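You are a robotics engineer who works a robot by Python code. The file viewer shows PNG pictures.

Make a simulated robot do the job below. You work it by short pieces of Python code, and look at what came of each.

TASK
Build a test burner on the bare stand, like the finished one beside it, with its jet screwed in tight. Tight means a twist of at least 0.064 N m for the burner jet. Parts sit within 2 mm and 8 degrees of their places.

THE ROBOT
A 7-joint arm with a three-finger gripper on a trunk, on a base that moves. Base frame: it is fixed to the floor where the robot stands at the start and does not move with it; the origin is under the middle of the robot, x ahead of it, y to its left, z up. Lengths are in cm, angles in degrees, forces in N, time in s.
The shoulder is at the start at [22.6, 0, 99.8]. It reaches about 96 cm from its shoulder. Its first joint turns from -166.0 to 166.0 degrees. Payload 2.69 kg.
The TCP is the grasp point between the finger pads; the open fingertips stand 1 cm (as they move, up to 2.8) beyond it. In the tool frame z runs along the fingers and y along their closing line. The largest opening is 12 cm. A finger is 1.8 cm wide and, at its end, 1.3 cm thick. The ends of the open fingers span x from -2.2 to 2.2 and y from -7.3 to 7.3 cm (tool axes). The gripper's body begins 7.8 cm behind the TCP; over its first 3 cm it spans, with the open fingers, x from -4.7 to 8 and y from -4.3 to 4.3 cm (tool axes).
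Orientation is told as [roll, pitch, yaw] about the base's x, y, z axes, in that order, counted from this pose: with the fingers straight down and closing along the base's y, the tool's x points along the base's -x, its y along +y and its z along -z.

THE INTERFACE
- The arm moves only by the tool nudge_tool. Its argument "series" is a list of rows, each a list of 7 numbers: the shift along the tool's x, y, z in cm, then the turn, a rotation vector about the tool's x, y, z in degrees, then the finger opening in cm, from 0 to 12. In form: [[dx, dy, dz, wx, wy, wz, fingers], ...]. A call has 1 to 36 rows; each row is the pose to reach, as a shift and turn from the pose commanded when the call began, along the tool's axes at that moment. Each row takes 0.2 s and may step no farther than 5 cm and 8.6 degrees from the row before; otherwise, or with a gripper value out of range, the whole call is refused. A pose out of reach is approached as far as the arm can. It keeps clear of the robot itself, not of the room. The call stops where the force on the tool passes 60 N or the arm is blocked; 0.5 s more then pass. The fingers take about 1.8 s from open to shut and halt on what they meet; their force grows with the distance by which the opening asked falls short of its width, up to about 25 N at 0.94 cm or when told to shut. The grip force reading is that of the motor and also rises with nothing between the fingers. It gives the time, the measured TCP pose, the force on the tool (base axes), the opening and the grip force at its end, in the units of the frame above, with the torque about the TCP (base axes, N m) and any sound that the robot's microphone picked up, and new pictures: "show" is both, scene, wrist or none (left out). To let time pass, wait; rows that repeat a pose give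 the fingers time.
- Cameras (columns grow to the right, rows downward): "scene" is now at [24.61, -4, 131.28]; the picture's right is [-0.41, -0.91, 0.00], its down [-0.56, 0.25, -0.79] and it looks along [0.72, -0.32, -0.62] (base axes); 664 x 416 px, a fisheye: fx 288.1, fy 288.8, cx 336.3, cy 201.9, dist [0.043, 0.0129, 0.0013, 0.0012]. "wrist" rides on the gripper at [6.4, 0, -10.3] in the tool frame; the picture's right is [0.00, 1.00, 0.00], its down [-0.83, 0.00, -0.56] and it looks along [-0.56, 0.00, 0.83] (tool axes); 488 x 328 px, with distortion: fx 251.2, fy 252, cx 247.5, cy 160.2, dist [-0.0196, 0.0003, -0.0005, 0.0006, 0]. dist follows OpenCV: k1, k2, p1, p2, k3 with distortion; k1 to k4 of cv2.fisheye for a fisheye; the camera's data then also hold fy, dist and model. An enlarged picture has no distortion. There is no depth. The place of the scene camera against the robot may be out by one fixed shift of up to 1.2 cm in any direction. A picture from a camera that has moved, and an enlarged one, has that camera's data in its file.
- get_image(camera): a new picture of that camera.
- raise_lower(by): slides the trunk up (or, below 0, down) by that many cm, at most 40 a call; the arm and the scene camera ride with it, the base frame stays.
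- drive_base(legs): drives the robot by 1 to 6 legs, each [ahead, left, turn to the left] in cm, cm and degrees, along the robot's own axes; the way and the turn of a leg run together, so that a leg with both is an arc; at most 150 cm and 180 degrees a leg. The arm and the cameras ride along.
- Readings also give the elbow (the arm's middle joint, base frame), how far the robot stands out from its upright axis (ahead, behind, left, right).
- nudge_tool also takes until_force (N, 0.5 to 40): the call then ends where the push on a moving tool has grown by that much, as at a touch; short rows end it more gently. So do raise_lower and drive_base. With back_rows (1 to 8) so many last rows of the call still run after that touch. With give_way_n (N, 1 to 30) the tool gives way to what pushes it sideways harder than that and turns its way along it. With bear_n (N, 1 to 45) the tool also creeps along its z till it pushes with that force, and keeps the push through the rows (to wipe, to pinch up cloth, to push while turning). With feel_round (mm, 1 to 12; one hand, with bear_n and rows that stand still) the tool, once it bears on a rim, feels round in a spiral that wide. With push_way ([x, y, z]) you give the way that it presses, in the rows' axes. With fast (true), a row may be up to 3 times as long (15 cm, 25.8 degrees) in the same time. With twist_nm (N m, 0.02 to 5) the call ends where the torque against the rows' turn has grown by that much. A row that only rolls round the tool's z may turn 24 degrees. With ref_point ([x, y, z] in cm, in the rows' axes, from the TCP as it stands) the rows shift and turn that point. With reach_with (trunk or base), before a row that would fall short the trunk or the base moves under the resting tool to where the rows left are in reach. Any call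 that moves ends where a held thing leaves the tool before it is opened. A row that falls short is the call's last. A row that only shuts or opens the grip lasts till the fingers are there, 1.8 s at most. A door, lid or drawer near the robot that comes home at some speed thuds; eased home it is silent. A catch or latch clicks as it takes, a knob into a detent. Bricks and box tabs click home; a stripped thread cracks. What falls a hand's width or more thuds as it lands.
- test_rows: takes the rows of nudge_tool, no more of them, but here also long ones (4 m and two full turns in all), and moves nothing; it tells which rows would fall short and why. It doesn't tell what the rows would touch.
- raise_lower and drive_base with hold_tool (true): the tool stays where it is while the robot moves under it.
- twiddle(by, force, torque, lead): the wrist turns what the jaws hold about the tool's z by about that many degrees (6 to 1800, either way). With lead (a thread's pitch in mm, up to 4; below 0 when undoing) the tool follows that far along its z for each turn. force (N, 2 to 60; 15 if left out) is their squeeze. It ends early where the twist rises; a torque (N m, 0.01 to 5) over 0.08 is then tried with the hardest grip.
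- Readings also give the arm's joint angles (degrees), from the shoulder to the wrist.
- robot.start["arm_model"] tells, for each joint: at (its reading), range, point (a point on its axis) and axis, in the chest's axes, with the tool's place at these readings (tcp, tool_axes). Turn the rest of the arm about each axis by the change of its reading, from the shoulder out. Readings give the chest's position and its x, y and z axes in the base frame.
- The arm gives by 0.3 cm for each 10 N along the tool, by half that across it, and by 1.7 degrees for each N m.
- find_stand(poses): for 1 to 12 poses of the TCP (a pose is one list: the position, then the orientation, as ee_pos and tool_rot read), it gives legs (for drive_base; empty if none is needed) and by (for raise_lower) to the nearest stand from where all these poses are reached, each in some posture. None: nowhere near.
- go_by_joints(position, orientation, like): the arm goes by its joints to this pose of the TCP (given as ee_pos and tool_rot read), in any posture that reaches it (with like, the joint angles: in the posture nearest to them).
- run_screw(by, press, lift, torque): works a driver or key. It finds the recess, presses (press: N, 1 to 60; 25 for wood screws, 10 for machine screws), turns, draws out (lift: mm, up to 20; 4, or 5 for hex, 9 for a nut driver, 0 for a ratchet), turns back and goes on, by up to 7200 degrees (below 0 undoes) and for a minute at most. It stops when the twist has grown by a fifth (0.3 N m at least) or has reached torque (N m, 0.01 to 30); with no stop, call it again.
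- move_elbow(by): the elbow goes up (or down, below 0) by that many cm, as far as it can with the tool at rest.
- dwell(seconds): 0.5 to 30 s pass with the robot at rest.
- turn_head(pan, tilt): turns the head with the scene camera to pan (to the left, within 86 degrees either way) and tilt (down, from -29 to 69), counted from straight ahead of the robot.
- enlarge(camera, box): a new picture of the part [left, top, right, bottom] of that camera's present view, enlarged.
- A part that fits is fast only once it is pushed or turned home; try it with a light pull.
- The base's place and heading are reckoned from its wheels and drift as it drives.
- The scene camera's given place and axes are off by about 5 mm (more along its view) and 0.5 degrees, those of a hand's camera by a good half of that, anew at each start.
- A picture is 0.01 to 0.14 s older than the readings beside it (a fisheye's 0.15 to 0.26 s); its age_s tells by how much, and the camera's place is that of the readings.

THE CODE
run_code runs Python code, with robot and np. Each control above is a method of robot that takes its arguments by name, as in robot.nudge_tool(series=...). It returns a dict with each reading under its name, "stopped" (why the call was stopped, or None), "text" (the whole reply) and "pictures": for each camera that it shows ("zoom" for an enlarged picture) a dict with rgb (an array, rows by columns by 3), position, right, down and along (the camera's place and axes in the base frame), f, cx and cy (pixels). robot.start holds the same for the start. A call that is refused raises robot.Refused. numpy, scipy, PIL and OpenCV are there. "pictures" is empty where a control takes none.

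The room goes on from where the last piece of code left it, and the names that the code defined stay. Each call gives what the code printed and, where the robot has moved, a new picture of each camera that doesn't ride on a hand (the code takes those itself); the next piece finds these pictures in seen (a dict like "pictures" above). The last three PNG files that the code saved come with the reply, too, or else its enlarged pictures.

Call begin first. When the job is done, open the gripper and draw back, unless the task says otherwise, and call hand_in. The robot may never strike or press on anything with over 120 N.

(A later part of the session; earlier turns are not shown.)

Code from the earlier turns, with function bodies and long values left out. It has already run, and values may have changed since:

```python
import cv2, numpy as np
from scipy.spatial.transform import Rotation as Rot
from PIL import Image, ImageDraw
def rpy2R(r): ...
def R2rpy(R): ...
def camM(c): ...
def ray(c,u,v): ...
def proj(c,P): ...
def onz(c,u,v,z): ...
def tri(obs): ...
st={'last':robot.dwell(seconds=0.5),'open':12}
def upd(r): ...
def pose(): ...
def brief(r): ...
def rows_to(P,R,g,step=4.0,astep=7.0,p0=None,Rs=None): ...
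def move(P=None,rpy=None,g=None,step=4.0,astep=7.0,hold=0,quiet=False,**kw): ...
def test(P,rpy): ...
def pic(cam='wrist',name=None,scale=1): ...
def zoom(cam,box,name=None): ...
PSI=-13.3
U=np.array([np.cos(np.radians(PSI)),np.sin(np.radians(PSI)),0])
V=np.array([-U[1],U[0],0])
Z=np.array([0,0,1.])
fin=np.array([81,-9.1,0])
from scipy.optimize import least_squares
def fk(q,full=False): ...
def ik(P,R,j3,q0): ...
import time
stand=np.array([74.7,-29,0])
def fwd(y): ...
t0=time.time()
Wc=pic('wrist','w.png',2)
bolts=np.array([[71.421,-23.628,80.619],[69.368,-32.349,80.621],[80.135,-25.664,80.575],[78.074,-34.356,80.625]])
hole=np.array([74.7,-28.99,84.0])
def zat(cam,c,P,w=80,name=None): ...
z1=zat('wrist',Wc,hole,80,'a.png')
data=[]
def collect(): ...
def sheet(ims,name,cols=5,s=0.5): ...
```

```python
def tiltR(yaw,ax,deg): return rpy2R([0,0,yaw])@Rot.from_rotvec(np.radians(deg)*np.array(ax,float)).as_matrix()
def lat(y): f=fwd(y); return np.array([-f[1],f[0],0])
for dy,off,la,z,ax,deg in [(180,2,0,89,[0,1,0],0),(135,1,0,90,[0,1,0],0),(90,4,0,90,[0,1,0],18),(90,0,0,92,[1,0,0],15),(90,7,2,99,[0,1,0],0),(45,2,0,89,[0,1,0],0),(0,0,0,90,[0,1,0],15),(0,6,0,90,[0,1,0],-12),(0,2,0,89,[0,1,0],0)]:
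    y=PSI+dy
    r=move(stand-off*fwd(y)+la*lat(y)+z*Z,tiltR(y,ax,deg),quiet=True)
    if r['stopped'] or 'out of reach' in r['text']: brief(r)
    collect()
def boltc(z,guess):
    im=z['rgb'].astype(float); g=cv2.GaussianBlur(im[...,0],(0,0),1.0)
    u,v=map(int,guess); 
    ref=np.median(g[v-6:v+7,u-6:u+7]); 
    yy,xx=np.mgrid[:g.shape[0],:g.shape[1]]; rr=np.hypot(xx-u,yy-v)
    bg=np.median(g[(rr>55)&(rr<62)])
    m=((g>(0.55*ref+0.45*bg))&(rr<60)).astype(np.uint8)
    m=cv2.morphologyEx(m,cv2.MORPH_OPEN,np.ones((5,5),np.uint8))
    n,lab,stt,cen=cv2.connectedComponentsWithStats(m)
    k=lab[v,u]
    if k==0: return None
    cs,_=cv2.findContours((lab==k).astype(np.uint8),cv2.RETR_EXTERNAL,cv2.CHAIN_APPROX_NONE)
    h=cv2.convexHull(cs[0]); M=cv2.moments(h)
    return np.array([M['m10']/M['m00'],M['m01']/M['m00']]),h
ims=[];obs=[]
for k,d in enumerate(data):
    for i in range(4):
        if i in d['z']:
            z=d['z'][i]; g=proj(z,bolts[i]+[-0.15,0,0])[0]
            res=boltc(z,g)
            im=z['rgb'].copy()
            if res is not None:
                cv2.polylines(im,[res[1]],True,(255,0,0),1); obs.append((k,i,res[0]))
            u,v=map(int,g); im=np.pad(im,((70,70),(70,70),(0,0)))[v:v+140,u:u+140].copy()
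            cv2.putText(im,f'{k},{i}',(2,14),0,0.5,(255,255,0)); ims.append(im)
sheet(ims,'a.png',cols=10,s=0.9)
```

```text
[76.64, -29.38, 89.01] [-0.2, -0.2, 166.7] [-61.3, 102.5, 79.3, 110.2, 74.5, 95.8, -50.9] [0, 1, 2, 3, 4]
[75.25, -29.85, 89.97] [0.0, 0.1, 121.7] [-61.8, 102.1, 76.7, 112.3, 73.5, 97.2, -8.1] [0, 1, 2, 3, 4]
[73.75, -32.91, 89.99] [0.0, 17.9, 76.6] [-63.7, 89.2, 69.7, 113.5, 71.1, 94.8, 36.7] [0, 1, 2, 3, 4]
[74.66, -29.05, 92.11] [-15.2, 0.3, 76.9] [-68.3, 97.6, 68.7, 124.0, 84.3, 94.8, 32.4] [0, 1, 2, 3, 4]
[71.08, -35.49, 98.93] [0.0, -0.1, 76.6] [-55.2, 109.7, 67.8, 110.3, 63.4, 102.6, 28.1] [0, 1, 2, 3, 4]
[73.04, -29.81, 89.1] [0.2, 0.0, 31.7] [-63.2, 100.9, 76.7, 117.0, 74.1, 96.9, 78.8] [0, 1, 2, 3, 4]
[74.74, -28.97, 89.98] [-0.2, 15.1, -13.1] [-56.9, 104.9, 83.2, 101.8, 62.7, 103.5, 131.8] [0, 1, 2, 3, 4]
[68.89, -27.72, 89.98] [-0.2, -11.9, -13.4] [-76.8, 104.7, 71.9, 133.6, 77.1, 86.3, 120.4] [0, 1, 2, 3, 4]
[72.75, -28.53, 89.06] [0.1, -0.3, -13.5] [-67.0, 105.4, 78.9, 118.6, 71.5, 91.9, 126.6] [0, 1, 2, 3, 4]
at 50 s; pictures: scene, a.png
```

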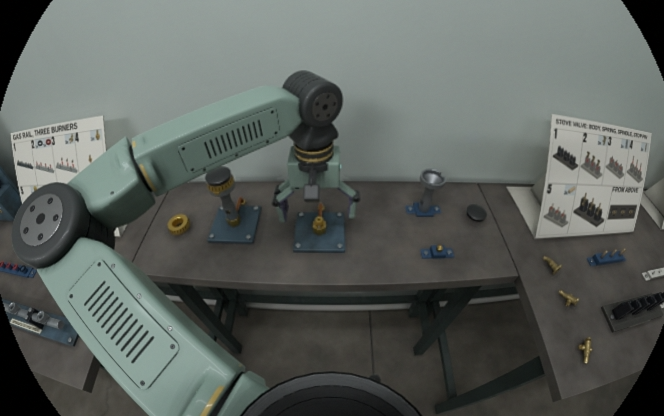

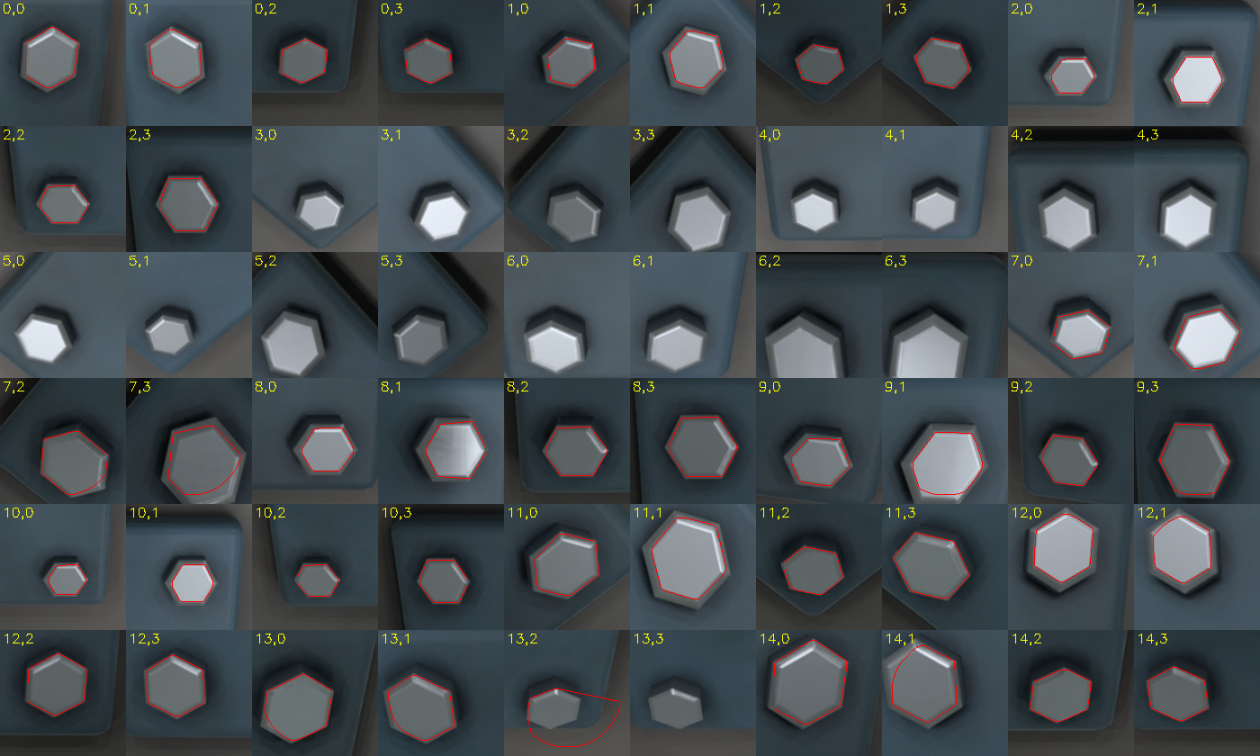

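```python
cal=np.zeros(7)
def fix(c,x=None):
    x=cal if x is None else x
    M=camM(c); M2=Rot.from_rotvec(np.radians(x[3:6])).as_matrix().T@M
    d=dict(c); d['position']=np.array(c['position'])+M.T@x[:3]; d['right'],d['down'],d['along']=M2
    d['f']=c['f']*(1+x[6]/100)
    if 'fy' in c: d['fy']=c['fy']*(1+x[6]/100)
    return d
def BA(obs,usef=False):
    def f(x):
        B=x[7:].reshape(-1,3); xc=x[:7]
        out=[proj(fix(data[k]['z'][i],xc),B[i])[0]-p for k,i,p in obs]
        return np.r_[np.concatenate(out),x[6]*(1 if usef else 1000),x[:3]*1,x[3:6]*1]
    s=least_squares(f,np.r_[cal,bolts.ravel()],loss='soft_l1',f_scale=2)
    return s.x[:7],s.x[7:].reshape(-1,3),s.fun[:-7].reshape(-1,2)
cal,B,res=BA([o for o in obs if (o[0],o[1]) not in[(13,2),(14,1),(7,3),(9,1)]])
print(cal,B,np.sqrt((res**2).mean()))
from scipy.ndimage import map_coordinates
def hexpts(c,P,R,a0):
    vs=np.array([P+R*fwd(a0+60*j) for j in range(7)]); q=proj(c,vs); pts=[];ns=[]
    for j in range(6):
        d=q[j+1]-q[j]; n=np.array([d[1],-d[0]])/np.linalg.norm(d)
        for t in np.linspace(.2,.8,8): pts.append(q[j]+t*d); ns.append(n)
    return np.array(pts),np.array(ns)
def grads(c,s=1.0):
    g=np.log(cv2.GaussianBlur(c['rgb'].astype(np.float32),(0,0),s)+15)
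    return cv2.Sobel(g,cv2.CV_32F,1,0)/8,cv2.Sobel(g,cv2.CV_32F,0,1)/8
def escore(G,pts,ns):
    gx,gy=G; tot=0
    for ch in range(3):
        a=map_coordinates(gx[...,ch],[pts[:,1],pts[:,0]],order=1)*ns[:,0]+map_coordinates(gy[...,ch],[pts[:,1],pts[:,0]],order=1)*ns[:,1]
        tot=tot+a*a
    return np.mean(tot**0.25)
z=fix(data[14]['z'][0]);G=grads(z)
for R in np.arange(0.36,0.56,0.02): print(round(R,2),[round(escore(G,*hexpts(z,B[0]-dz*Z,R,PSI)),3) for dz in (0,0.03,0.06,0.1)])
```

```text
[ 0.074  0.174 -0.128  0.407  0.22   0.347 -0.   ] [[ 71.015 -23.646  81.157]
 [ 68.96  -32.262  81.279]
 [ 79.639 -25.703  81.118]
 [ 77.59  -34.281  81.116]] 4.352111588910624
0.36 [np.float64(0.082), np.float64(0.105), np.float64(0.127), np.float64(0.141)]
0.38 [np.float64(0.139), np.float64(0.15), np.float64(0.146), np.float64(0.138)]
0.4 [np.float64(0.177), np.float64(0.171), np.float64(0.149), np.float64(0.162)]
0.42 [np.float64(0.192), np.float64(0.177), np.float64(0.193), np.float64(0.198)]
0.44 [np.float64(0.247), np.float64(0.246), np.float64(0.233), np.float64(0.212)]
0.46 [np.float64(0.299), np.float64(0.293), np.float64(0.277), np.float64(0.255)]
0.48 [np.float64(0.276), np.float64(0.282), np.float64(0.286), np.float64(0.281)]
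0.5 [np.float64(0.252), np.float64(0.262), np.float64(0.275), np.float64(0.294)]
0.52 [np.float64(0.262), np.float64(0.269), np.float64(0.287), np.float64(0.312)]
0.54 [np.float64(0.392), np.float64(0.369), np.float64(0.349), np.float64(0.33)]
0.56 [np.float64(0.51), np.float64(0.467), np.float64(0.411), np.float64(0.348)]
at 50 s; pictures: none, as the robot has not moved
```

```python
for R in np.arange(0.54,0.62,0.01): print(round(R,2),[round(float(escore(G,*hexpts(z,B[0]-dz*Z,R,PSI))),3) for dz in (-0.03,0,0.03,0.06,0.1)])
from scipy.optimize import minimize
def fit2d(G,pts,ns,rng=16,stp=2):
    best=max(((escore(G,pts+[a,b],ns),a,b) for a in range(-rng,rng+1,stp) for b in range(-rng,rng+1,stp)))
    s=minimize(lambda x:-escore(G,pts+x,ns),best[1:],method='Nelder-Mead',options=dict(initial_simplex=np.array(best[1:])+np.array([[0,0],[1,0],[0,1.]])))
    return s.x,-s.fun
obs2=[];ims=[]
for k,d in enumerate(data):
    for i in range(4):
        z=fix(d['z'][i]);G=grads(z)
        p1,n1=hexpts(z,B[i]-0.03*Z,0.565,PSI);p2,n2=hexpts(z,B[i]+0.02*Z,0.47,PSI)
        pts=np.r_[p1,p2];ns=np.r_[n1,n2]
        o,sc=fit2d(G,pts,ns)
        c=proj(z,B[i])[0]+o; obs2.append((k,i,c))
        im=z['rgb'].copy()
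        for p in pts+o: cv2.circle(im,tuple(np.round(p).astype(int)),0,(255,0,0),-1)
        u,v=map(int,c); im=np.pad(im,((70,70),(70,70),(0,0)))[v:v+140,u:u+140].copy(); ims.append(im)
sheet(ims,'a.png',cols=10,s=1)
cal,B,res=BA(obs2)
print(cal,B,np.sqrt((res**2).mean()))
print(res.reshape(-1,8).round(1))
print(BA(obs2,True)[:2])
```

```text
0.54 [0.42, 0.392, 0.369, 0.349, 0.33]
0.55 [0.493, 0.47, 0.428, 0.385, 0.34]
0.56 [0.526, 0.51, 0.467, 0.411, 0.348]
0.57 [0.494, 0.495, 0.468, 0.423, 0.36]
0.58 [0.4, 0.424, 0.427, 0.411, 0.361]
0.59 [0.266, 0.314, 0.354, 0.372, 0.346]
0.6 [0.212, 0.214, 0.265, 0.301, 0.314]
0.61 [0.226, 0.211, 0.211, 0.239, 0.286]
[ 0.186  0.137 -0.23   0.253  0.051  0.069 -0.   ] [[ 70.998 -23.634  81.212]
 [ 68.986 -32.254  81.255]
 [ 79.621 -25.676  81.254]
 [ 77.584 -34.286  81.273]] 4.552185183876064
[[  1.9   0.5  -0.4   1.6   1.5   3.8  -0.8   3.1]
 [ -1.8   3.2  -2.2   5.3  -1.7   2.9  -0.8   2.5]
 [  5.9  -0.9   6.7  -1.1   5.5  -1.7   7.8  -2.2]
 [ -3.5  -1.8  -2.7  -3.5  -4.3  -4.   -3.9  -4.9]
 [ -3.    4.9  -1.1   5.6  -3.9   2.7  -1.7   3.6]
 [  1.4   1.2   1.3   1.5  -0.8   2.2  -0.8   1.6]
 [  3.6  -0.9   4.   -0.2   4.9  -1.1   3.9  -0.5]
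 [ -8.3   5.3 -11.3   5.8  -8.4   6.2 -11.6   9.4]
 [ -2.4   0.2  -4.8  -1.8  -4.5  -0.2  -4.3  -1.7]
 [  0.9  -7.1   5.8 -10.1   0.5  -7.1   0.1  -8.8]
 [  1.   -1.    0.1  -0.9   2.   -1.4   1.1  -0.9]
 [  6.7   2.1  12.1   1.4   6.2   2.8   9.    2.6]
 [ -5.7  -1.1  -4.   -7.9  -5.2  -0.9  -5.2  -2.3]
 [  4.8 -11.9   4.4  -9.8   3.5  -6.2   2.6  -6.1]
 [ -2.2   1.6   3.3   4.5  -1.   -0.    1.5   0.5]]
(array([ 0.185,  0.131, -0.212,  0.24 ,  0.054,  0.068, -0.107]), array([[ 70.997, -23.632,  81.21 ],
       [ 68.985, -32.255,  81.252],
       [ 79.622, -25.674,  81.251],
       [ 77.584, -34.288,  81.27 ]]))
at 50 s; pictures: a.png
```

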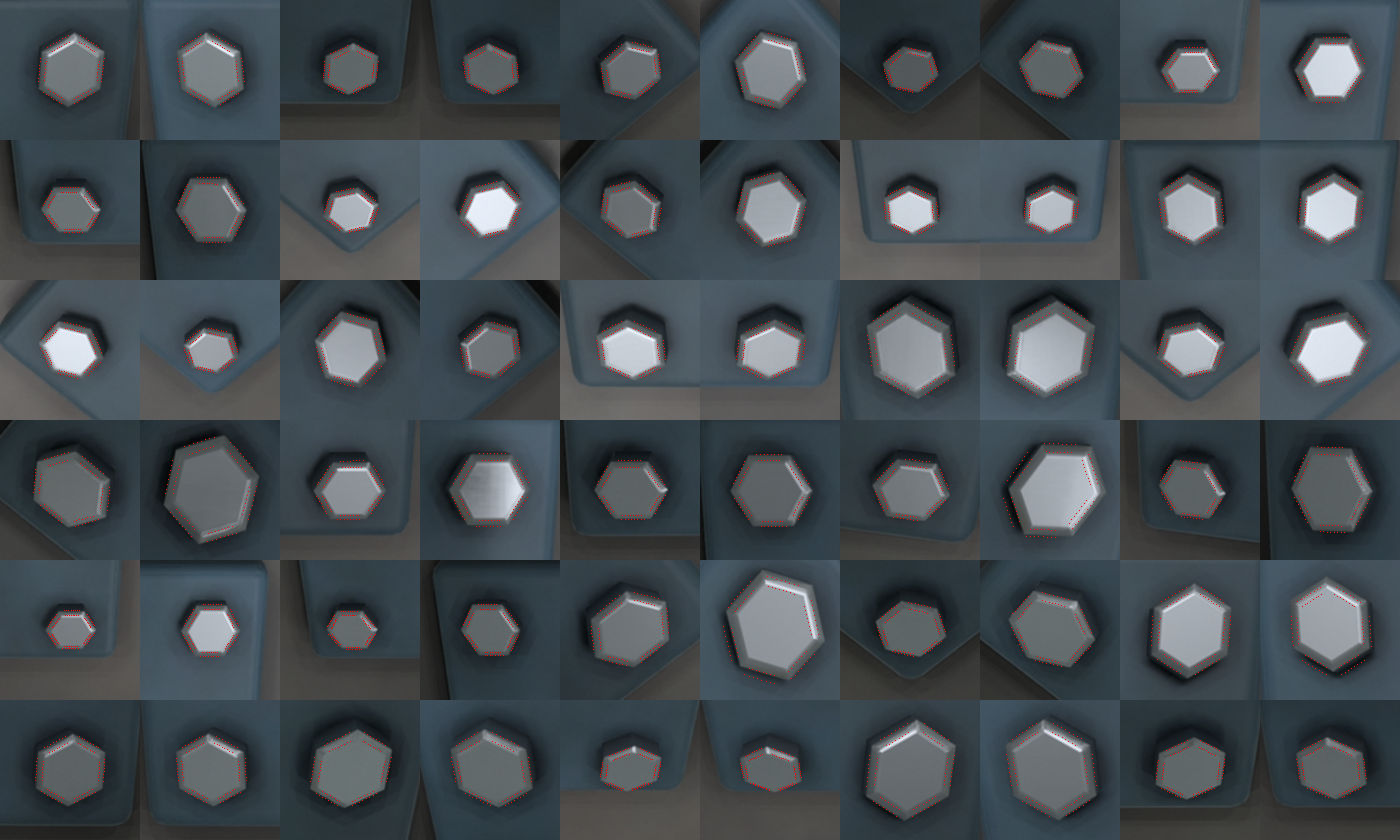

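```python
def circ(c,P,R,n=48,a=(0,360),axis=None):
    an=np.radians(np.linspace(a[0],a[1],n,endpoint=False))
    if axis is None: e1,e2=np.array([1,0,0.]),np.array([0,1,0.])
    else: e1,e2=axis
    X=P+R*(np.outer(np.cos(an),e1)+np.outer(np.sin(an),e2)); X2=P+R*(np.outer(np.cos(an+.01),e1)+np.outer(np.sin(an+.01),e2))
    q=proj(c,X);d=proj(c,X2)-q; ns=np.c_[d[:,1],-d[:,0]]; return q,ns/np.linalg.norm(ns,axis=1)[:,None]
ctr=B.mean(0)
views=[]
for k,d in enumerate(data):
    # per-view translation correction from the bolts
    ob=[o for o in obs2 if o[0]==k]
    def f(t):
        return np.concatenate([proj(fix(d['z'][i]),B[i]-t)[0]-p for _,i,p in ob])
    t=least_squares(f,np.zeros(3)).x
    z=fix(d['z'][4]); z['position']=z['position']+t; views.append((z,grads(z))); print(k,t)
best=[]
for zz in np.arange(83.8,85.2,0.05):
    for R in np.arange(0.6,0.9,0.02):
        best.append((np.mean([escore(G,*circ(z,np.r_[ctr[:2],zz],R)) for z,G in views]),zz,R))
print(sorted(best)[-3:])
s=minimize(lambda x:-np.mean([escore(G,*circ(z,x[:3],x[3])) for z,G in views]),np.r_[ctr[:2],max(best)[1:]],method='Nelder-Mead',options=dict(initial_simplex=np.r_[ctr[:2],max(best)[1:]]+np.r_[np.zeros((1,4)),np.eye(4)*0.03]))
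print(s.x); top=s.x
for R in np.arange(0.2,0.45,0.02): print(round(R,2),round(np.mean([escore(G,*circ(z,top[:3],R)) for z,G in views]),3))
ims=[]
for z,G in views:
    im=z['rgb'].copy()
    for p in circ(z,top[:3],top[3])[0]: cv2.circle(im,tuple(np.round(p).astype(int)),1,(255,0,0),-1)
    ims.append(im)
sheet(ims,'a.png',cols=4,s=0.75)
```

```text
0 [-0.012  0.014  0.139]
1 [ 0.073  0.012 -0.016]
2 [-0.112  0.007 -0.023]
3 [ 0.092 -0.032  0.03 ]
4 [-0.002  0.042  0.156]
5 [-0.033 -0.025 -0.03 ]
6 [-0.008 -0.054 -0.012]
7 [ 0.063  0.148 -0.006]
8 [ 0.05  -0.037  0.037]
9 [-0.042 -0.106  0.004]
10 [-0.015  0.008 -0.061]
11 [-0.039  0.106  0.015]
12 [-0.056 -0.056  0.011]
13 [-0.102  0.082 -0.048]
14 [ 0.055 -0.008 -0.083]
[(np.float64(0.4514313504771394), np.float64(84.49999999999996), np.float64(0.7800000000000001)), (np.float64(0.4551103864740472), np.float64(84.54999999999995), np.float64(0.8000000000000002)), (np.float64(0.48352548786432004), np.float64(84.54999999999995), np.float64(0.7800000000000001))]
[ 74.292 -28.962  84.534   0.787]
0.2 0.146
0.22 0.165
0.24 0.199
0.26 0.23
0.28 0.246
0.3 0.246
0.32 0.23
0.34 0.248
0.36 0.357
0.38 0.45
0.4 0.382
0.42 0.211
0.44 0.089
at 50 s; pictures: a.png
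```

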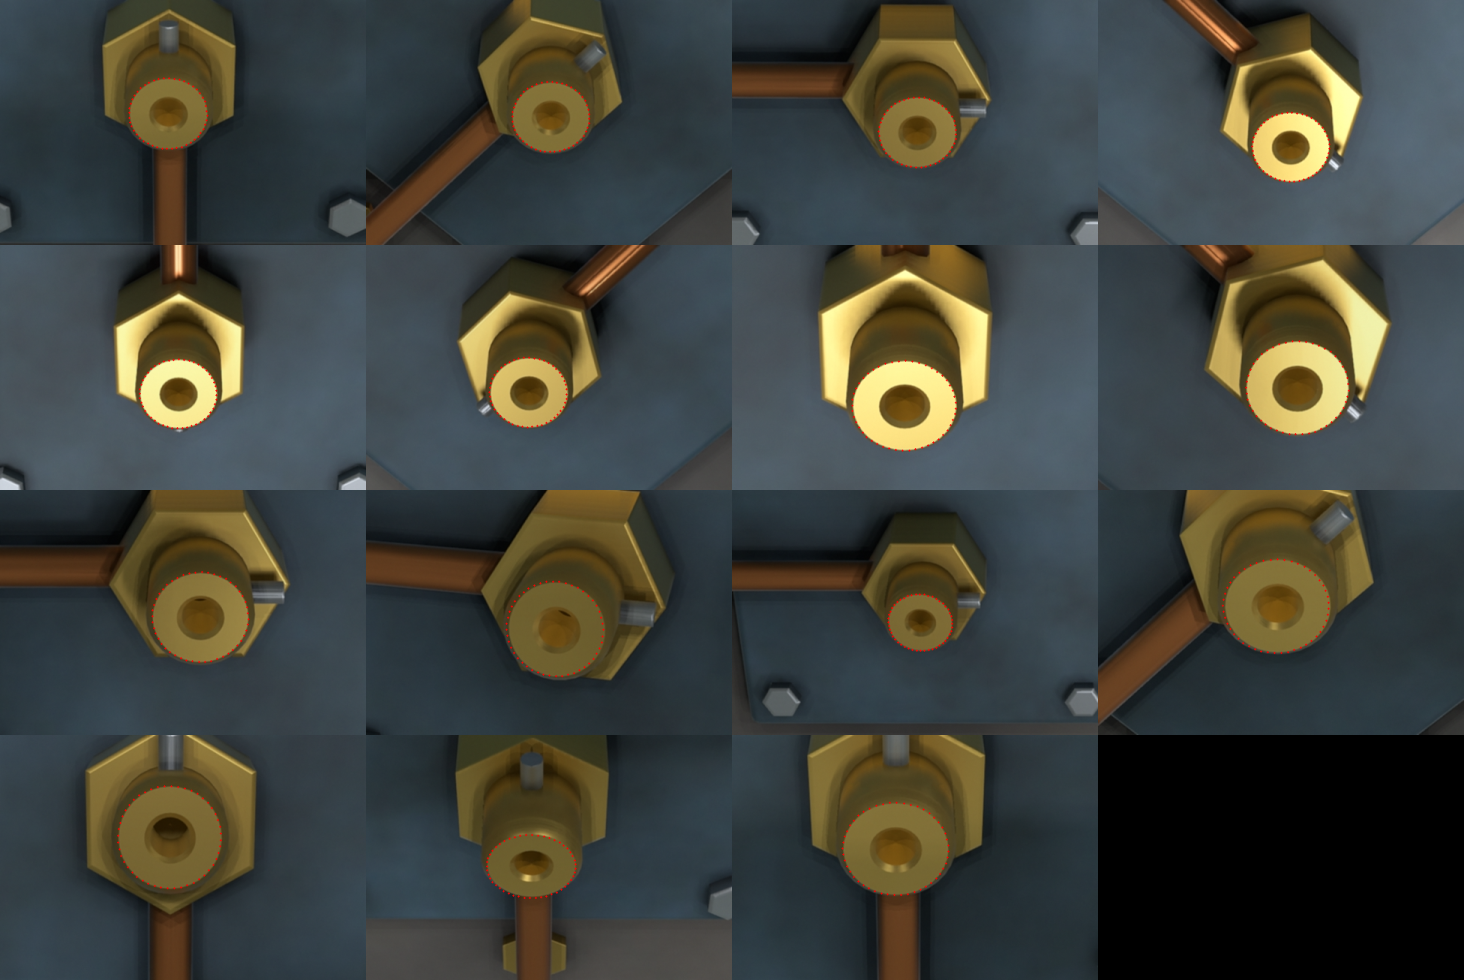

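```python
HOLE=top[:3].copy()
jet0=np.array([62.3,-52.35,82.8])
move(stand-2*U+96*Z,[0,0,PSI],quiet=True)
jv=[]
def view(P,w=80):
    r=upd(robot.dwell(seconds=0.5)); c=fix(pic('wrist')); z=fix(zat('wrist',c,P,w)); z['r']=r
    return z
for dy,off,z,deg in [(0,3,96,0),(0,3,88,0),(0,7,87,-12),(60,2,88,0),(120,1,88,0)]:
    y=PSI+dy
    r=move(jet0*[1,1,0]-off*fwd(y)+z*Z,tiltR(y,[0,1,0],deg),quiet=True)
    if r['stopped'] or 'out of reach' in r['text']: brief(r)
    jv.append(view(jet0)); print(st['last']['ee_pos'],st['last']['joint angles'])
sheet([z['rgb'] for z in jv],'a.png',cols=3,s=1)
```

```text
[59.26, -51.44, 95.98] [-30.3, 112.1, 71.8, 115.4, 62.2, 95.8, 89.9]
[59.38, -51.57, 88.14] [-29.8, 107.0, 80.3, 120.7, 70.4, 89.5, 87.7]
[55.63, -50.85, 87.07] [-28.5, 108.3, 78.7, 133.8, 80.4, 88.8, 73.1]
[60.8, -53.8, 87.94] [-26.8, 109.8, 83.8, 116.2, 69.9, 86.8, 29.8]
[62.61, -53.34, 87.96] [-28.1, 109.1, 84.1, 114.3, 70.0, 87.2, -26.6]
at 62 s; pictures: scene, a.png
```

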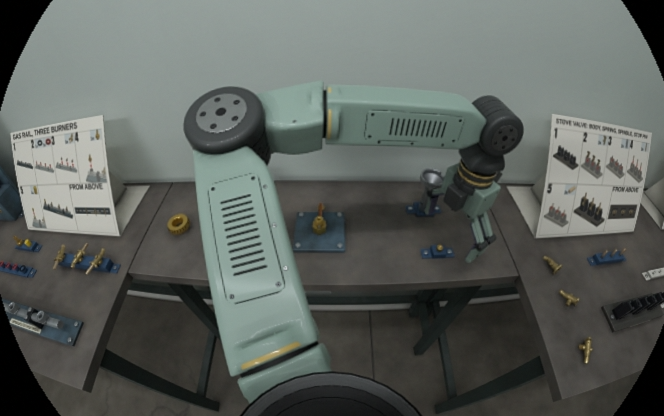

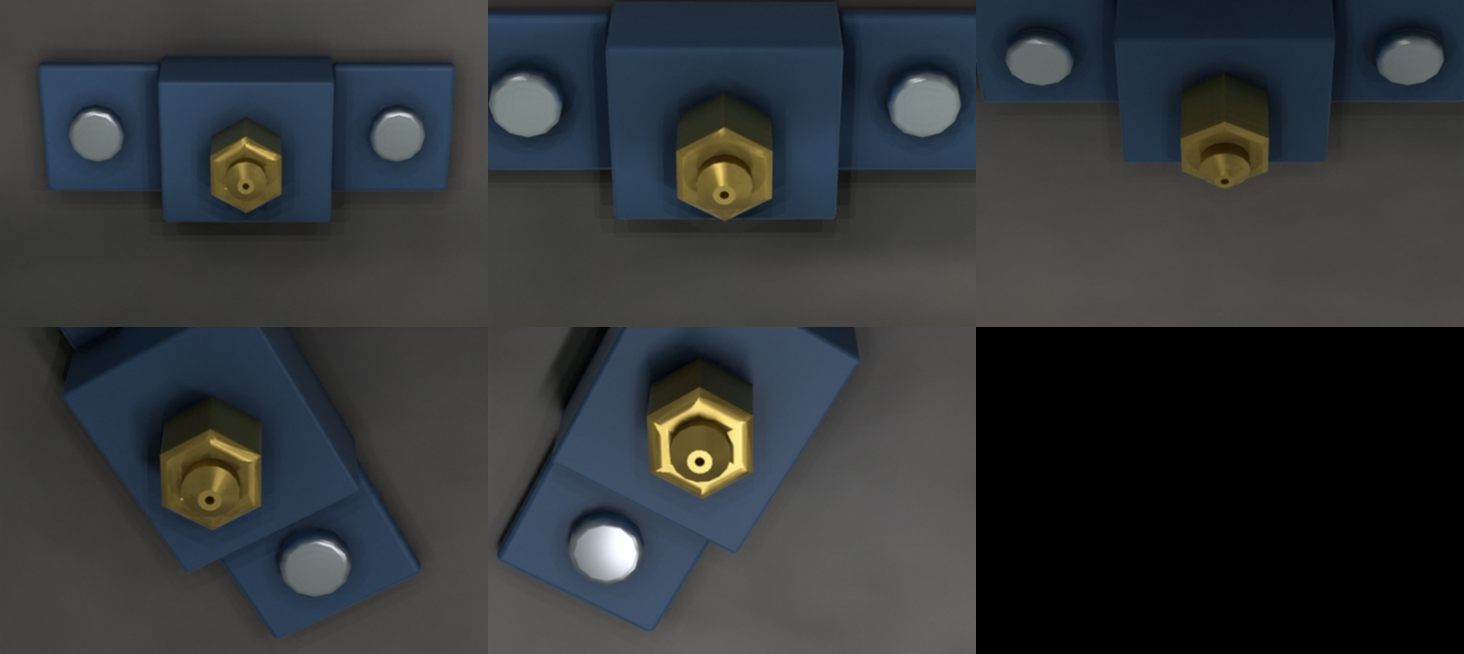

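```python
tip,e=tri([(jv[0],245.3,186),(jv[1],236,194.5),(jv[2],248.5,181.5),(jv[3],209.5,173),(jv[4],211.3,134.5)]);print(tip,e)
# near hex vertex: top (outer) and bottom
print('hex top near',tri([(jv[0],246,137),(jv[1],235.5,126.5),(jv[2],248.5,121)]))
print('hex bot near',tri([(jv[0],247,117),(jv[1],235.5,92),(jv[2],248.5,71)]))
for z,(a,b,c,d) in zip(jv[:3],[((211,157),(281,157),(246,137),(247,117)),((189,158),(285,158),(235.5,126.5),(235.5,92)),((205,138),(292,138),(248.5,121),(248.5,71))]):
    for zz in (82.4,82.5,82.6): print(zz,np.linalg.norm(onz(z,*a,zz)-onz(z,*b,zz)).round(3),(onz(z,*c,zz)-tip)@U,end=' | ')
    print()
print('block',tri([(jv[0],160,83),(jv[1],119,47),(jv[2],140,39)]),tri([(jv[0],334,83),(jv[1],354,47),(jv[2],358,39)]))
move(jet0*[1,1,0]-3*U+96*Z,[0,0,PSI+120],quiet=True)
move(jet0*[1,1,0]-3*U+96*Z,[0,0,PSI],quiet=True)
move(g=1.2,hold=3)
Wg=fix(pic('wrist','w.png',2))
Sg=pic('scene'); Zg=zat('scene',Sg,pose()[0],90,'a.png')
```

```text
[ 62.758 -52.485  82.671] [0.069, 0.081, 0.075, 0.025, 0.06]
hex top near (array([ 62.077, -52.297,  82.239]), [0.049, 0.098, 0.052])
hex bot near (array([ 62.09 , -52.301,  81.295]), [0.06, 0.11, 0.053])
82.4 1.171 -0.8064456763437492 | 82.5 1.167 -0.8451441853973513 | 82.6 1.162 -0.8838426944509463 | 
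82.4 1.192 -0.7367247760864254 | 82.5 1.185 -0.7934390792820745 | 82.6 1.177 -0.8501533824777235 | 
82.4 1.172 -0.9096535530083576 | 82.5 1.164 -1.020533260356351 | 82.6 1.155 -1.13141296770435 | 
block (array([ 61.163, -53.601,  81.262]), [0.049, 0.096, 0.049]) (array([ 61.845, -50.706,  81.258]), [0.045, 0.092, 0.051])
t 69.3 pos [59.36, -51.57, 96.14] rot [-0.1, 0.0, -13.7] F [0.6, 0.4, -0.5] T [0.0, -0.01, -0.02] open 1.18 gf 0.0 stop None J [-27.7, 105.7, 68.1, 115.1, 66.0, 102.1, 87.2]
   > mean force: [-0.07, 0.0, 0.05]
   > joints allow a turn about the tool's z of: [90.0, -260.0]
at 69 s; pictures: scene, w.png, a.png
```

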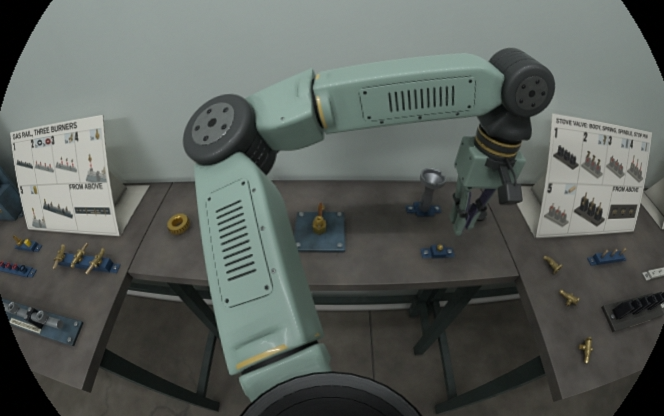

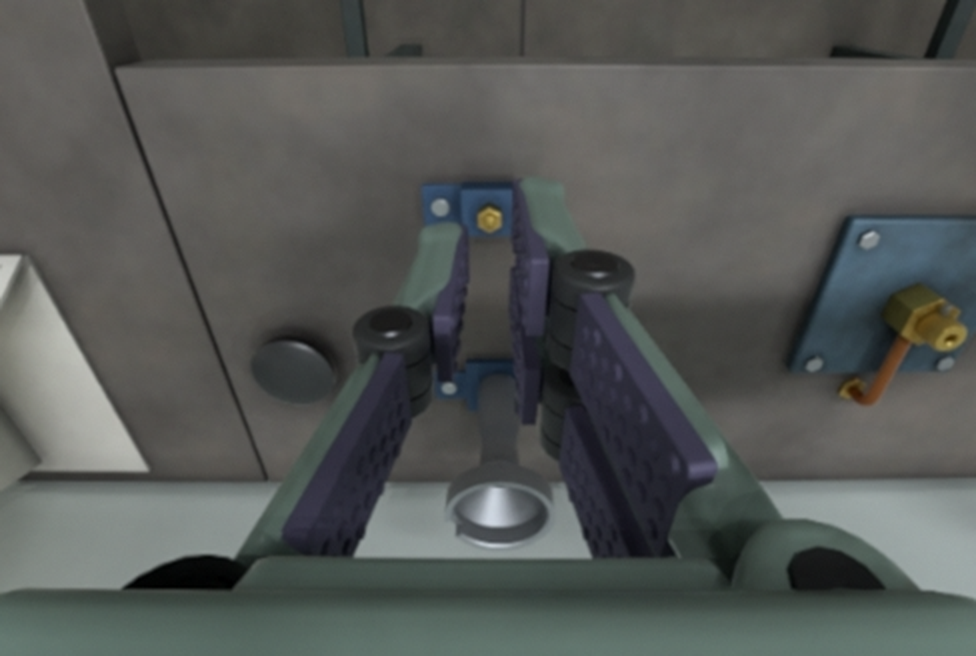

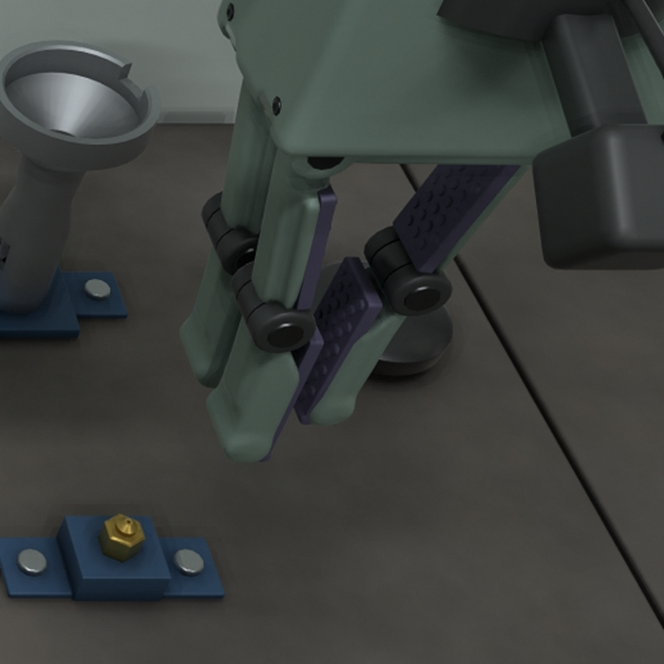

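```python
Zt=fix(zoom('wrist',[187,70,307,220],'a.png'))
def totool(c,r=None):
    r=st['last'] if r is None else r
    p=np.array(r['ee_pos']);R=rpy2R(r['tool_rot']); d=dict(c)
    d['position']=R.T@(np.array(c['position'])-p)
    for k in('right','down','along'): d[k]=R.T@np.array(c[k])
    return d
Tt=totool(Zt); print({k:v for k,v in Tt.items() if k!='rgb'},Tt['rgb'].shape)
spot=np.array([64.5,-42,0])
move(spot+85*Z,[0,0,PSI],hold=1)
r=move(spot+81.5*Z,[0,0,PSI],step=0.15,until_force=2)
r=upd(robot.dwell(seconds=0.5));brief(r)
move(pose()[0]+4*Z)
```

```text
{'position': array([  6.54 ,   0.121, -10.637]), 'right': array([ 0.006,  1.   , -0.001]), 'down': array([-0.834,  0.005, -0.552]), 'along': array([-0.552,  0.004,  0.834]), 'f': np.float64(548.3999961434172), 'cx': 245.1, 'cy': 196.8, 'age_s': 0.031} (327, 488, 3)
t 70.8 pos [64.36, -41.71, 85.03] rot [-0.2, 0.0, -13.2] F [-0.7, 0.0, -0.6] T [0.0, -0.01, -0.02] open 1.18 gf 0.0 stop None J [-46.8, 97.9, 79.4, 126.7, 77.3, 93.6, 98.8]
   > joints allow a turn about the tool's z of: [70.0, -280.0]
t 74.7 pos [64.46, -42.23, 82.7] rot [-0.1, 0.0, -13.1] F [0.2, 0.2, 1.0] T [-0.03, -0.01, 0.0] open 1.18 gf 0.1 stop stopped in row 17: the force on the tool changed by as much as was asked; the commanded pose now lies on the row's line, as far along as the tool got J [-46.2, 96.5, 82.5, 127.1, 80.3, 92.0, 98.3]
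   > joints allow a turn about the tool's z of: [70.0, -280.0]
   > stopped in row 17: the force on the tool changed by as much as was asked; the commanded pose now lies on the row's line, as far along as the tool got
t 75.2 pos [64.46, -42.22, 82.7] rot [-0.1, 0.0, -13.1] F [-0.1, 0.8, 0.3] T [-0.02, -0.01, -0.02] open 1.18 gf 0.1 stop None J [-46.2, 96.5, 82.5, 127.1, 80.3, 92.0, 98.4]
   > mean force: [0.01, -0.17, -0.06]
t 75.9 pos [64.54, -42.09, 86.8] rot [-0.2, 0.0, -13.2] F [0.2, 0.0, 0.1] T [0.02, 0.01, -0.01] open 1.18 gf 0.1 stop None J [-46.2, 99.3, 77.3, 125.5, 75.1, 94.7, 98.9]
   > joints allow a turn about the tool's z of: [70.0, -280.0]
at 76 s; pictures: scene, a.png
```

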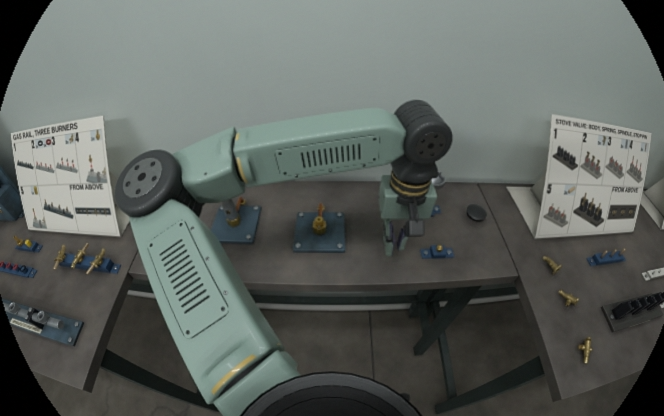

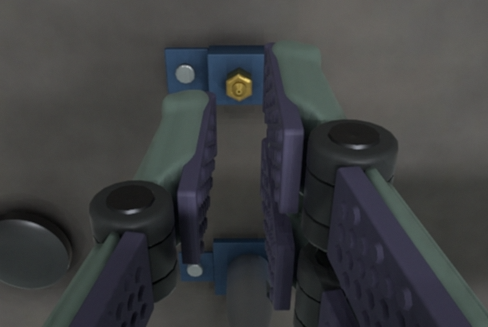

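```python
def goto(P,rpy,g=None,tol=0.05,n=3,**kw):
    R=rpy if np.shape(rpy)==(3,3) else rpy2R(rpy)
    r=move(P,R,g,quiet=True,hold=1,**kw)
    for i in range(n):
        if r['stopped']: break
        p,Rm=pose()
        if np.linalg.norm(p-P)<tol and np.linalg.norm(Rot.from_matrix(Rm.T@R).as_rotvec(degrees=True))<0.3: break
        r=move(P,R,g,quiet=True,hold=2,**kw)
    brief(r); return r
JET=tip.copy()
move(np.r_[JET[:2],88],[0,0,PSI],g=2.2,quiet=True)
goto(np.r_[JET[:2],86.0],[0,0,PSI])
z=view(JET,100); Image.fromarray(z['rgb']).save('a.png'); print(proj(z,JET))
```

```text
t 79.7 pos [62.67, -52.55, 85.96] rot [0.4, 0.1, -13.0] F [0.0, -0.1, 0.9] T [-0.01, -0.02, 0.0] open 2.22 gf 0.0 stop None J [-28.2, 101.1, 82.1, 116.0, 76.4, 92.5, 90.9]
   > mean force: [0.11, -0.26, -0.56]
   > joints allow a turn about the tool's z of: [80.0, -270.0]
[[245.645 164.244]]
at 80 s; pictures: scene, a.png
```

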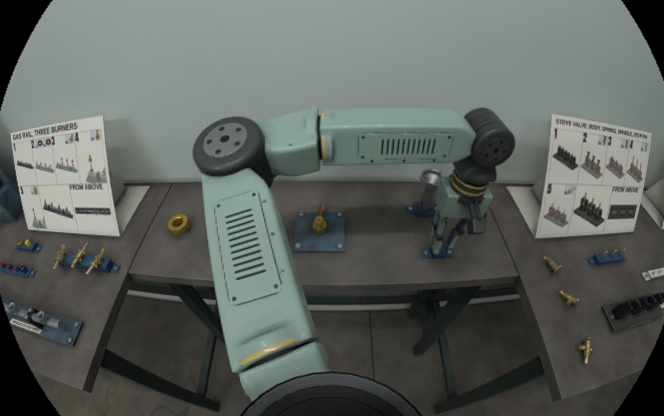

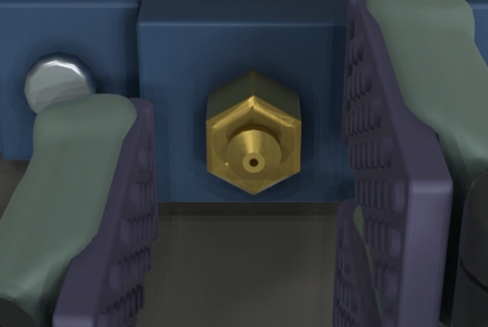

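```python
def rel(d=(0,0,0),w=(0,0,0),g=None,n=1,hold=1,quiet=False,**kw):
    if g is None: g=st['open']
    st['open']=g
    rows=[list(map(float,np.r_[np.array(d)*i/n,np.array(w)*i/n,g])) for i in range(1,n+1)]
    r=upd(robot.nudge_tool(series=rows+[rows[-1]]*hold,**kw))
    if not quiet: brief(r)
    return r
def intool(P): p,R=pose(); return R.T@(np.array(P)-p)
Pj=onz(z,253,162,JET[2]); print(Pj,intool(Pj))
d=intool(Pj)
rel([d[0],d[1],pose()[0][2]-84.2],n=6,hold=2,until_force=4)
z=view(JET,100); Image.fromarray(z['rgb']).save('a.png'); print(proj(z,JET), proj(totool(z),[0,0,pose()[0][2]-JET[2]]))
```

```text
[ 62.748 -52.389  82.671] [-0.052  0.175  3.29 ]
t 82.0 pos [62.79, -52.22, 84.21] rot [0.2, 0.1, -13.1] F [0.0, 0.2, 1.0] T [-0.01, -0.03, -0.01] open 2.22 gf 0.0 stop None J [-28.5, 99.9, 83.9, 116.8, 78.2, 91.2, 90.9]
   > mean force: [-0.04, -0.25, 0.69]
   > joints allow a turn about the tool's z of: [80.0, -270.0]
[[243.295 163.986]] [[267.412 161.439]]
at 83 s; pictures: scene, a.png
```

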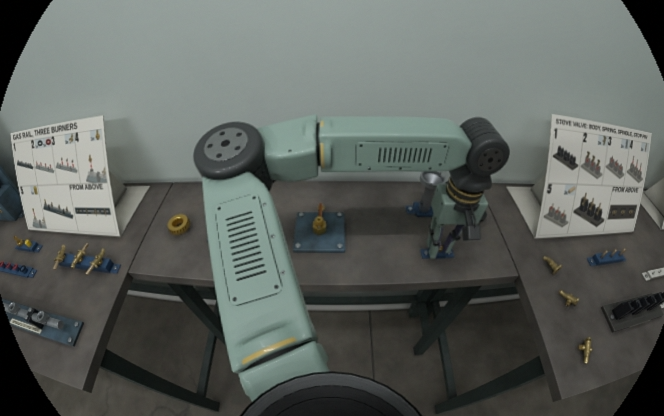

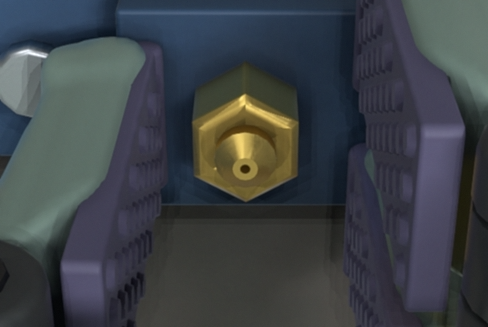

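```python
print({k:v for k,v in totool(z).items() if k not in('rgb','r')})
rel([0,-0.17,0.05],hold=3)
z=view(JET,100); Image.fromarray(z['rgb']).save('a.png'); print(proj(z,JET), proj(totool(z),[[0,0,pose()[0][2]-JET[2]],[0.9,-1.11,2.7],[-0.9,-1.11,2.7],[-0.4,1.11,2.7],[-2.2,1.11,2.7]]))
print({k:v for k,v in totool(z).items() if k not in('rgb','r')})
```

```text
{'position': array([  6.482,  -0.049, -10.638]), 'right': array([ 0.004,  1.   , -0.005]), 'down': array([-0.834,  0.001, -0.552]), 'along': array([-0.552,  0.006,  0.834]), 'f': np.float64(1223.6999913944194), 'cx': 270.9, 'cy': 278.8, 'age_s': 0.05}
t 83.4 pos [62.87, -52.44, 84.23] rot [0.4, 0.1, -13.1] F [0.0, 1.3, 2.9] T [0.07, -0.01, 0.03] open 2.22 gf 0.0 stop None J [-28.4, 100.0, 84.0, 116.7, 78.3, 91.2, 90.8]
   > mean force: [-0.08, 0.97, 2.23]
   > joints allow a turn about the tool's z of: [80.0, -270.0]
[[244.807 163.418]] [[251.957 170.954]
 [157.982  56.644]
 [164.91  191.298]
 [343.346 156.115]
 [338.389 278.445]]
{'position': array([  6.504,   0.179, -10.616]), 'right': array([ 0.003,  1.   , -0.001]), 'down': array([-0.834,  0.002, -0.552]), 'along': array([-0.552,  0.002,  0.834]), 'f': np.float64(1211.099991483028), 'cx': 270.6, 'cy': 285.0, 'age_s': 0.036}
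at 84 s; pictures: scene, a.png
```

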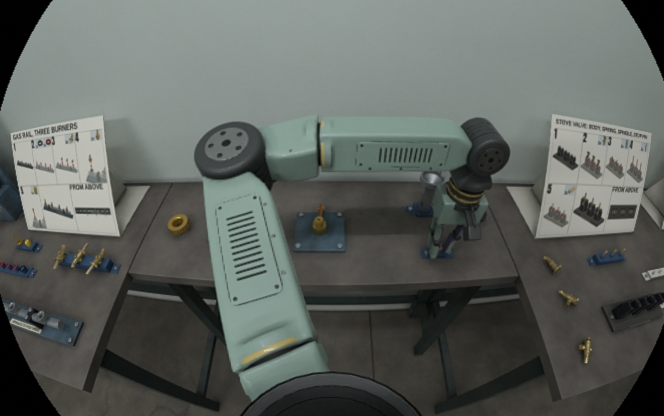

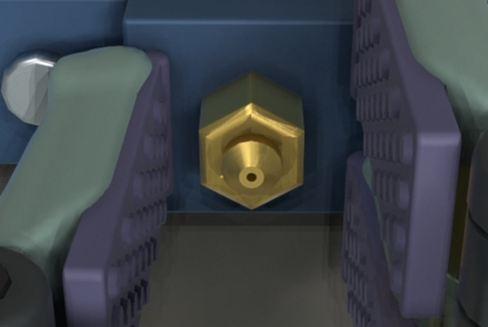

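```python
ps=[];Ms=[]
for d in data:
    t=totool(fix(d['c']),d['r']); ps.append(t['position']); Ms.append(camM(t))
print(np.mean(ps,0),np.std(ps,0))
CP=np.mean(ps,0); CM=Rot.from_matrix(Ms).mean().as_matrix(); print(CM, np.std([Rot.from_matrix(M@CM.T).as_rotvec(degrees=True) for M in Ms],0))
def T(c):
    d=dict(c); d['position']=CP; d['right'],d['down'],d['along']=CM; return d
print('fk-ee',np.std([fk(d['r']['joint angles'])[0]-d['r']['ee_pos'] for d in data],0))
zt=T(z); print(proj(zt,[[0.9,-1.11,2.75],[-0.9,-1.11,2.75],[-0.4,1.11,2.75]]))
print(onz(zt,251.5,177,1.45))
rel([0,0,-0.15],hold=4)
z=view(JET,100); Image.fromarray(z['rgb']).save('a.png'); print(proj(T(z),[[0,0,1.5],[0,0,1.6],[0,0,1.7]]))
```

```text
[  6.464   0.206 -10.596] [0.138 0.116 0.072]
[[ 0.004  1.    -0.002]
 [-0.834  0.003 -0.552]
 [-0.552  0.004  0.834]] [0.088 0.061 0.073]
fk-ee [0.043 0.058 0.145]
[[154.586  51.61 ]
 [161.591 186.546]
 [340.005 151.398]]
[-0.057  0.036  1.45 ]
t 85.0 pos [62.87, -52.44, 84.24] rot [0.3, 0.1, -13.0] F [0.5, -0.3, -0.1] T [-0.02, 0.01, -0.02] open 2.22 gf 0.0 stop None J [-28.4, 100.0, 83.9, 116.7, 78.2, 91.2, 90.8]
   > mean force: [0.21, -0.03, 0.56]
   > joints allow a turn about the tool's z of: [80.0, -270.0]
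[[248.302 170.405]
 [248.423 166.231]
 [248.543 162.108]]
at 86 s; pictures: scene, a.png
```

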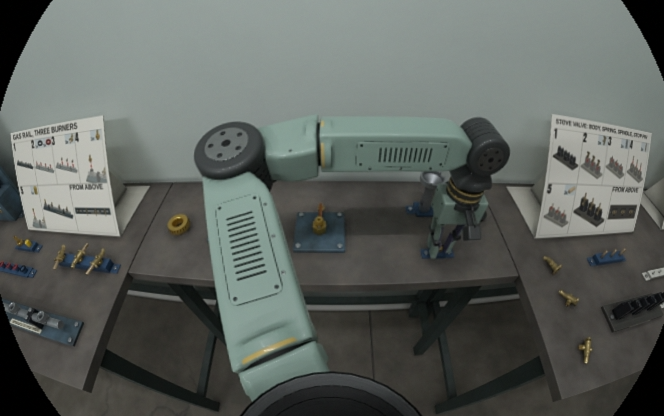

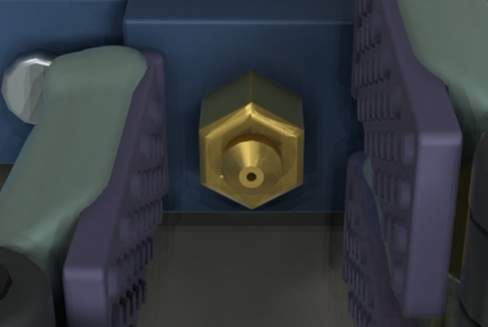

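```python
rel([0,0,-0.12],hold=2)
rel(g=0.5,hold=4)
z=view(JET,100); Image.fromarray(z['rgb']).save('a.png'); print(proj(T(z),[[0,0,1.5],[0,0,1.6],[0,0,1.7]]))
brief(z['r'])
```

```text
t 86.2 pos [62.84, -52.35, 84.44] rot [0.3, 0.1, -13.0] F [-0.3, -0.3, 0.7] T [0.03, -0.02, -0.02] open 2.22 gf 0.0 stop None J [-28.4, 100.1, 83.7, 116.7, 78.1, 91.3, 90.8]
   > mean force: [-0.24, -0.41, -0.03]
   > joints allow a turn about the tool's z of: [80.0, -270.0]
t 87.8 pos [62.83, -52.39, 84.45] rot [0.2, 0.1, -13.4] F [-0.6, 0.1, 0.1] T [-0.03, 0.01, 0.0] open 1.09 gf 14.5 stop None J [-28.4, 100.0, 83.7, 116.7, 78.1, 91.3, 91.1]
   > mean force: [-0.15, -0.55, -0.2]
   > joints allow a turn about the tool's z of: [80.0, -270.0]
[[233.77  158.413]
 [233.892 154.195]
 [234.013 150.029]]
t 88.3 pos [62.83, -52.39, 84.45] rot [0.2, 0.1, -13.4] F [0.1, -0.3, -0.6] T [-0.01, -0.02, 0.02] open 1.09 gf 14.9 stop None J [-28.4, 100.0, 83.7, 116.7, 78.1, 91.3, 91.1]
   > mean force: [-0.02, -0.69, 0.27]
at 88 s; pictures: scene, a.png
```

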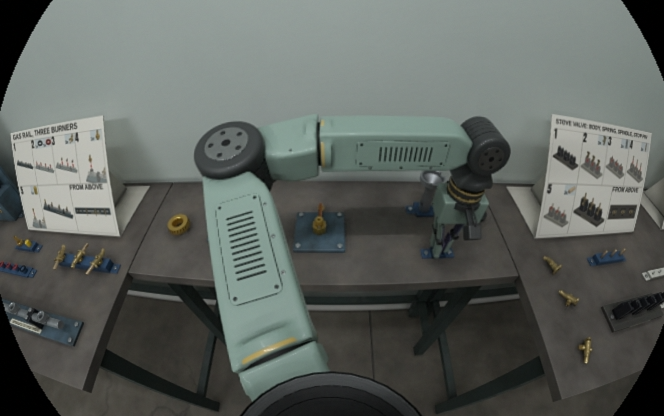

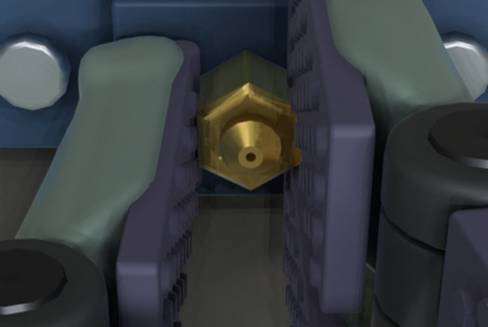

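```python
rel([0,0,-2],n=8,hold=1,until_force=6)
rel([0,0,-4],n=3,hold=2)
box=[197,80,297,147]
zj=fix(zoom('wrist',[205,90,285,144],'a.png')); print(proj(T(zj),[[0,0,1.6],[0,0,2.0],[0,0,3.0],[0,0,3.8]]))
Sg=pic('scene'); Zg=zat('scene',Sg,pose()[0]-3*Z,40,'b.png')
```

```text
t 90.3 pos [62.8, -52.53, 86.4] rot [0.2, 0.2, -13.4] F [-0.2, -0.5, 0.3] T [0.04, -0.01, -0.02] open 1.09 gf 15.2 stop None J [-28.3, 101.4, 81.6, 115.8, 75.9, 92.8, 91.4]
   > joints allow a turn about the tool's z of: [80.0, -270.0]
t 91.4 pos [62.9, -52.6, 90.35] rot [0.4, 0.2, -13.4] F [-0.1, -0.6, 0.7] T [0.03, 0.01, 0.03] open 1.09 gf 14.6 stop None J [-28.1, 104.2, 77.4, 113.6, 71.8, 95.9, 92.2]
   > mean force: [0.05, 0.17, -0.01]
   > joints allow a turn about the tool's z of: [80.0, -270.0]
[[231.312 275.744]
 [231.904 255.372]
 [233.269 208.43 ]
 [234.256 174.495]]
at 91 s; pictures: scene, a.png, b.png
```

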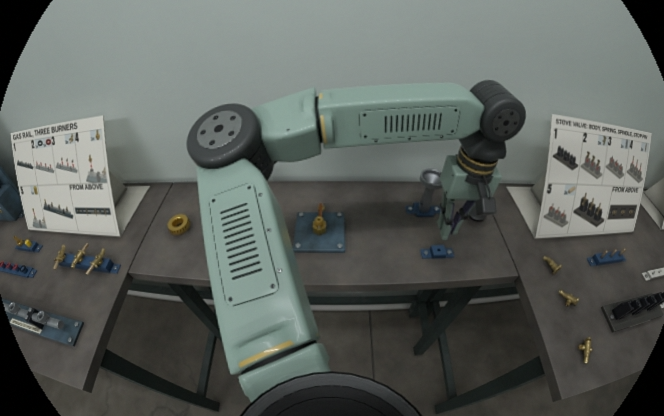

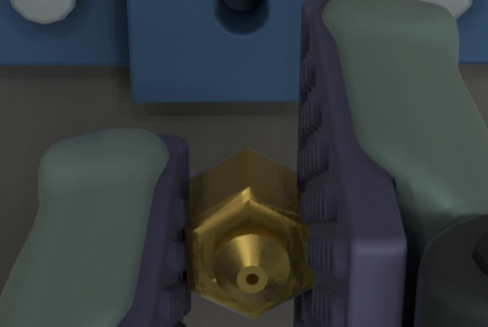

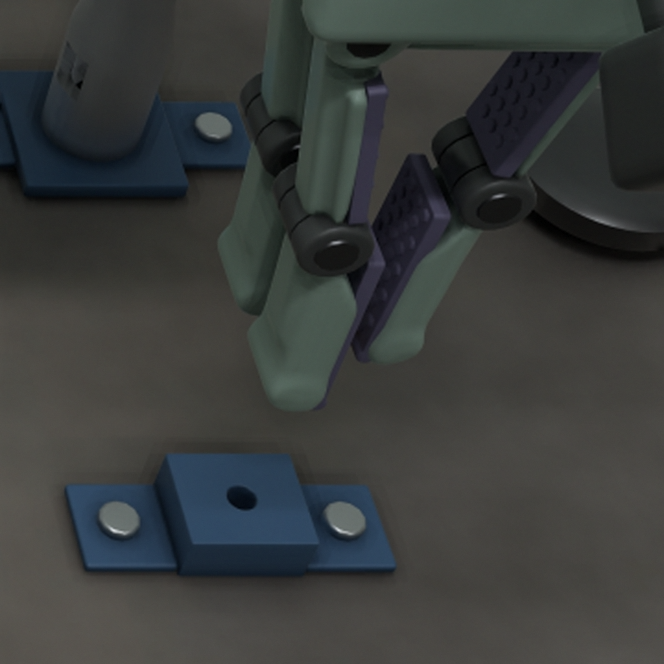

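```python
move(np.r_[JET[:2],94]-2*U,[0,0,PSI],quiet=True)
move(np.r_[HOLE[:2],94],[0,0,PSI],quiet=True)
move(np.r_[HOLE[:2],90.6]-0.12*V,[0,0,PSI],step=1,hold=3)
zj=fix(zoom('wrist',[190,65,300,140],'a.png'))
Sg=pic('scene'); Zg=zat('scene',Sg,pose()[0]-4.5*Z,40,'b.png')
print(proj(T(zj),[[0,0.12,z] for z in(5.8,6.07,6.3)]),proj(zj,HOLE))
```

```text
t 95.8 pos [74.2, -29.2, 90.67] rot [-0.2, -0.2, -13.5] F [-0.4, 0.0, -0.5] T [0.01, -0.04, 0.01] open 1.09 gf 15.2 stop None J [-63.5, 101.0, 75.2, 114.7, 73.7, 98.2, 126.2]
   > mean force: [0.17, -0.12, -0.44]
   > joints allow a turn about the tool's z of: [40.0, -300.0]
[[246.319 182.205]
 [246.405 175.854]
 [246.477 170.572]] [[257.262 185.195]]
at 96 s; pictures: scene, a.png, b.png
```

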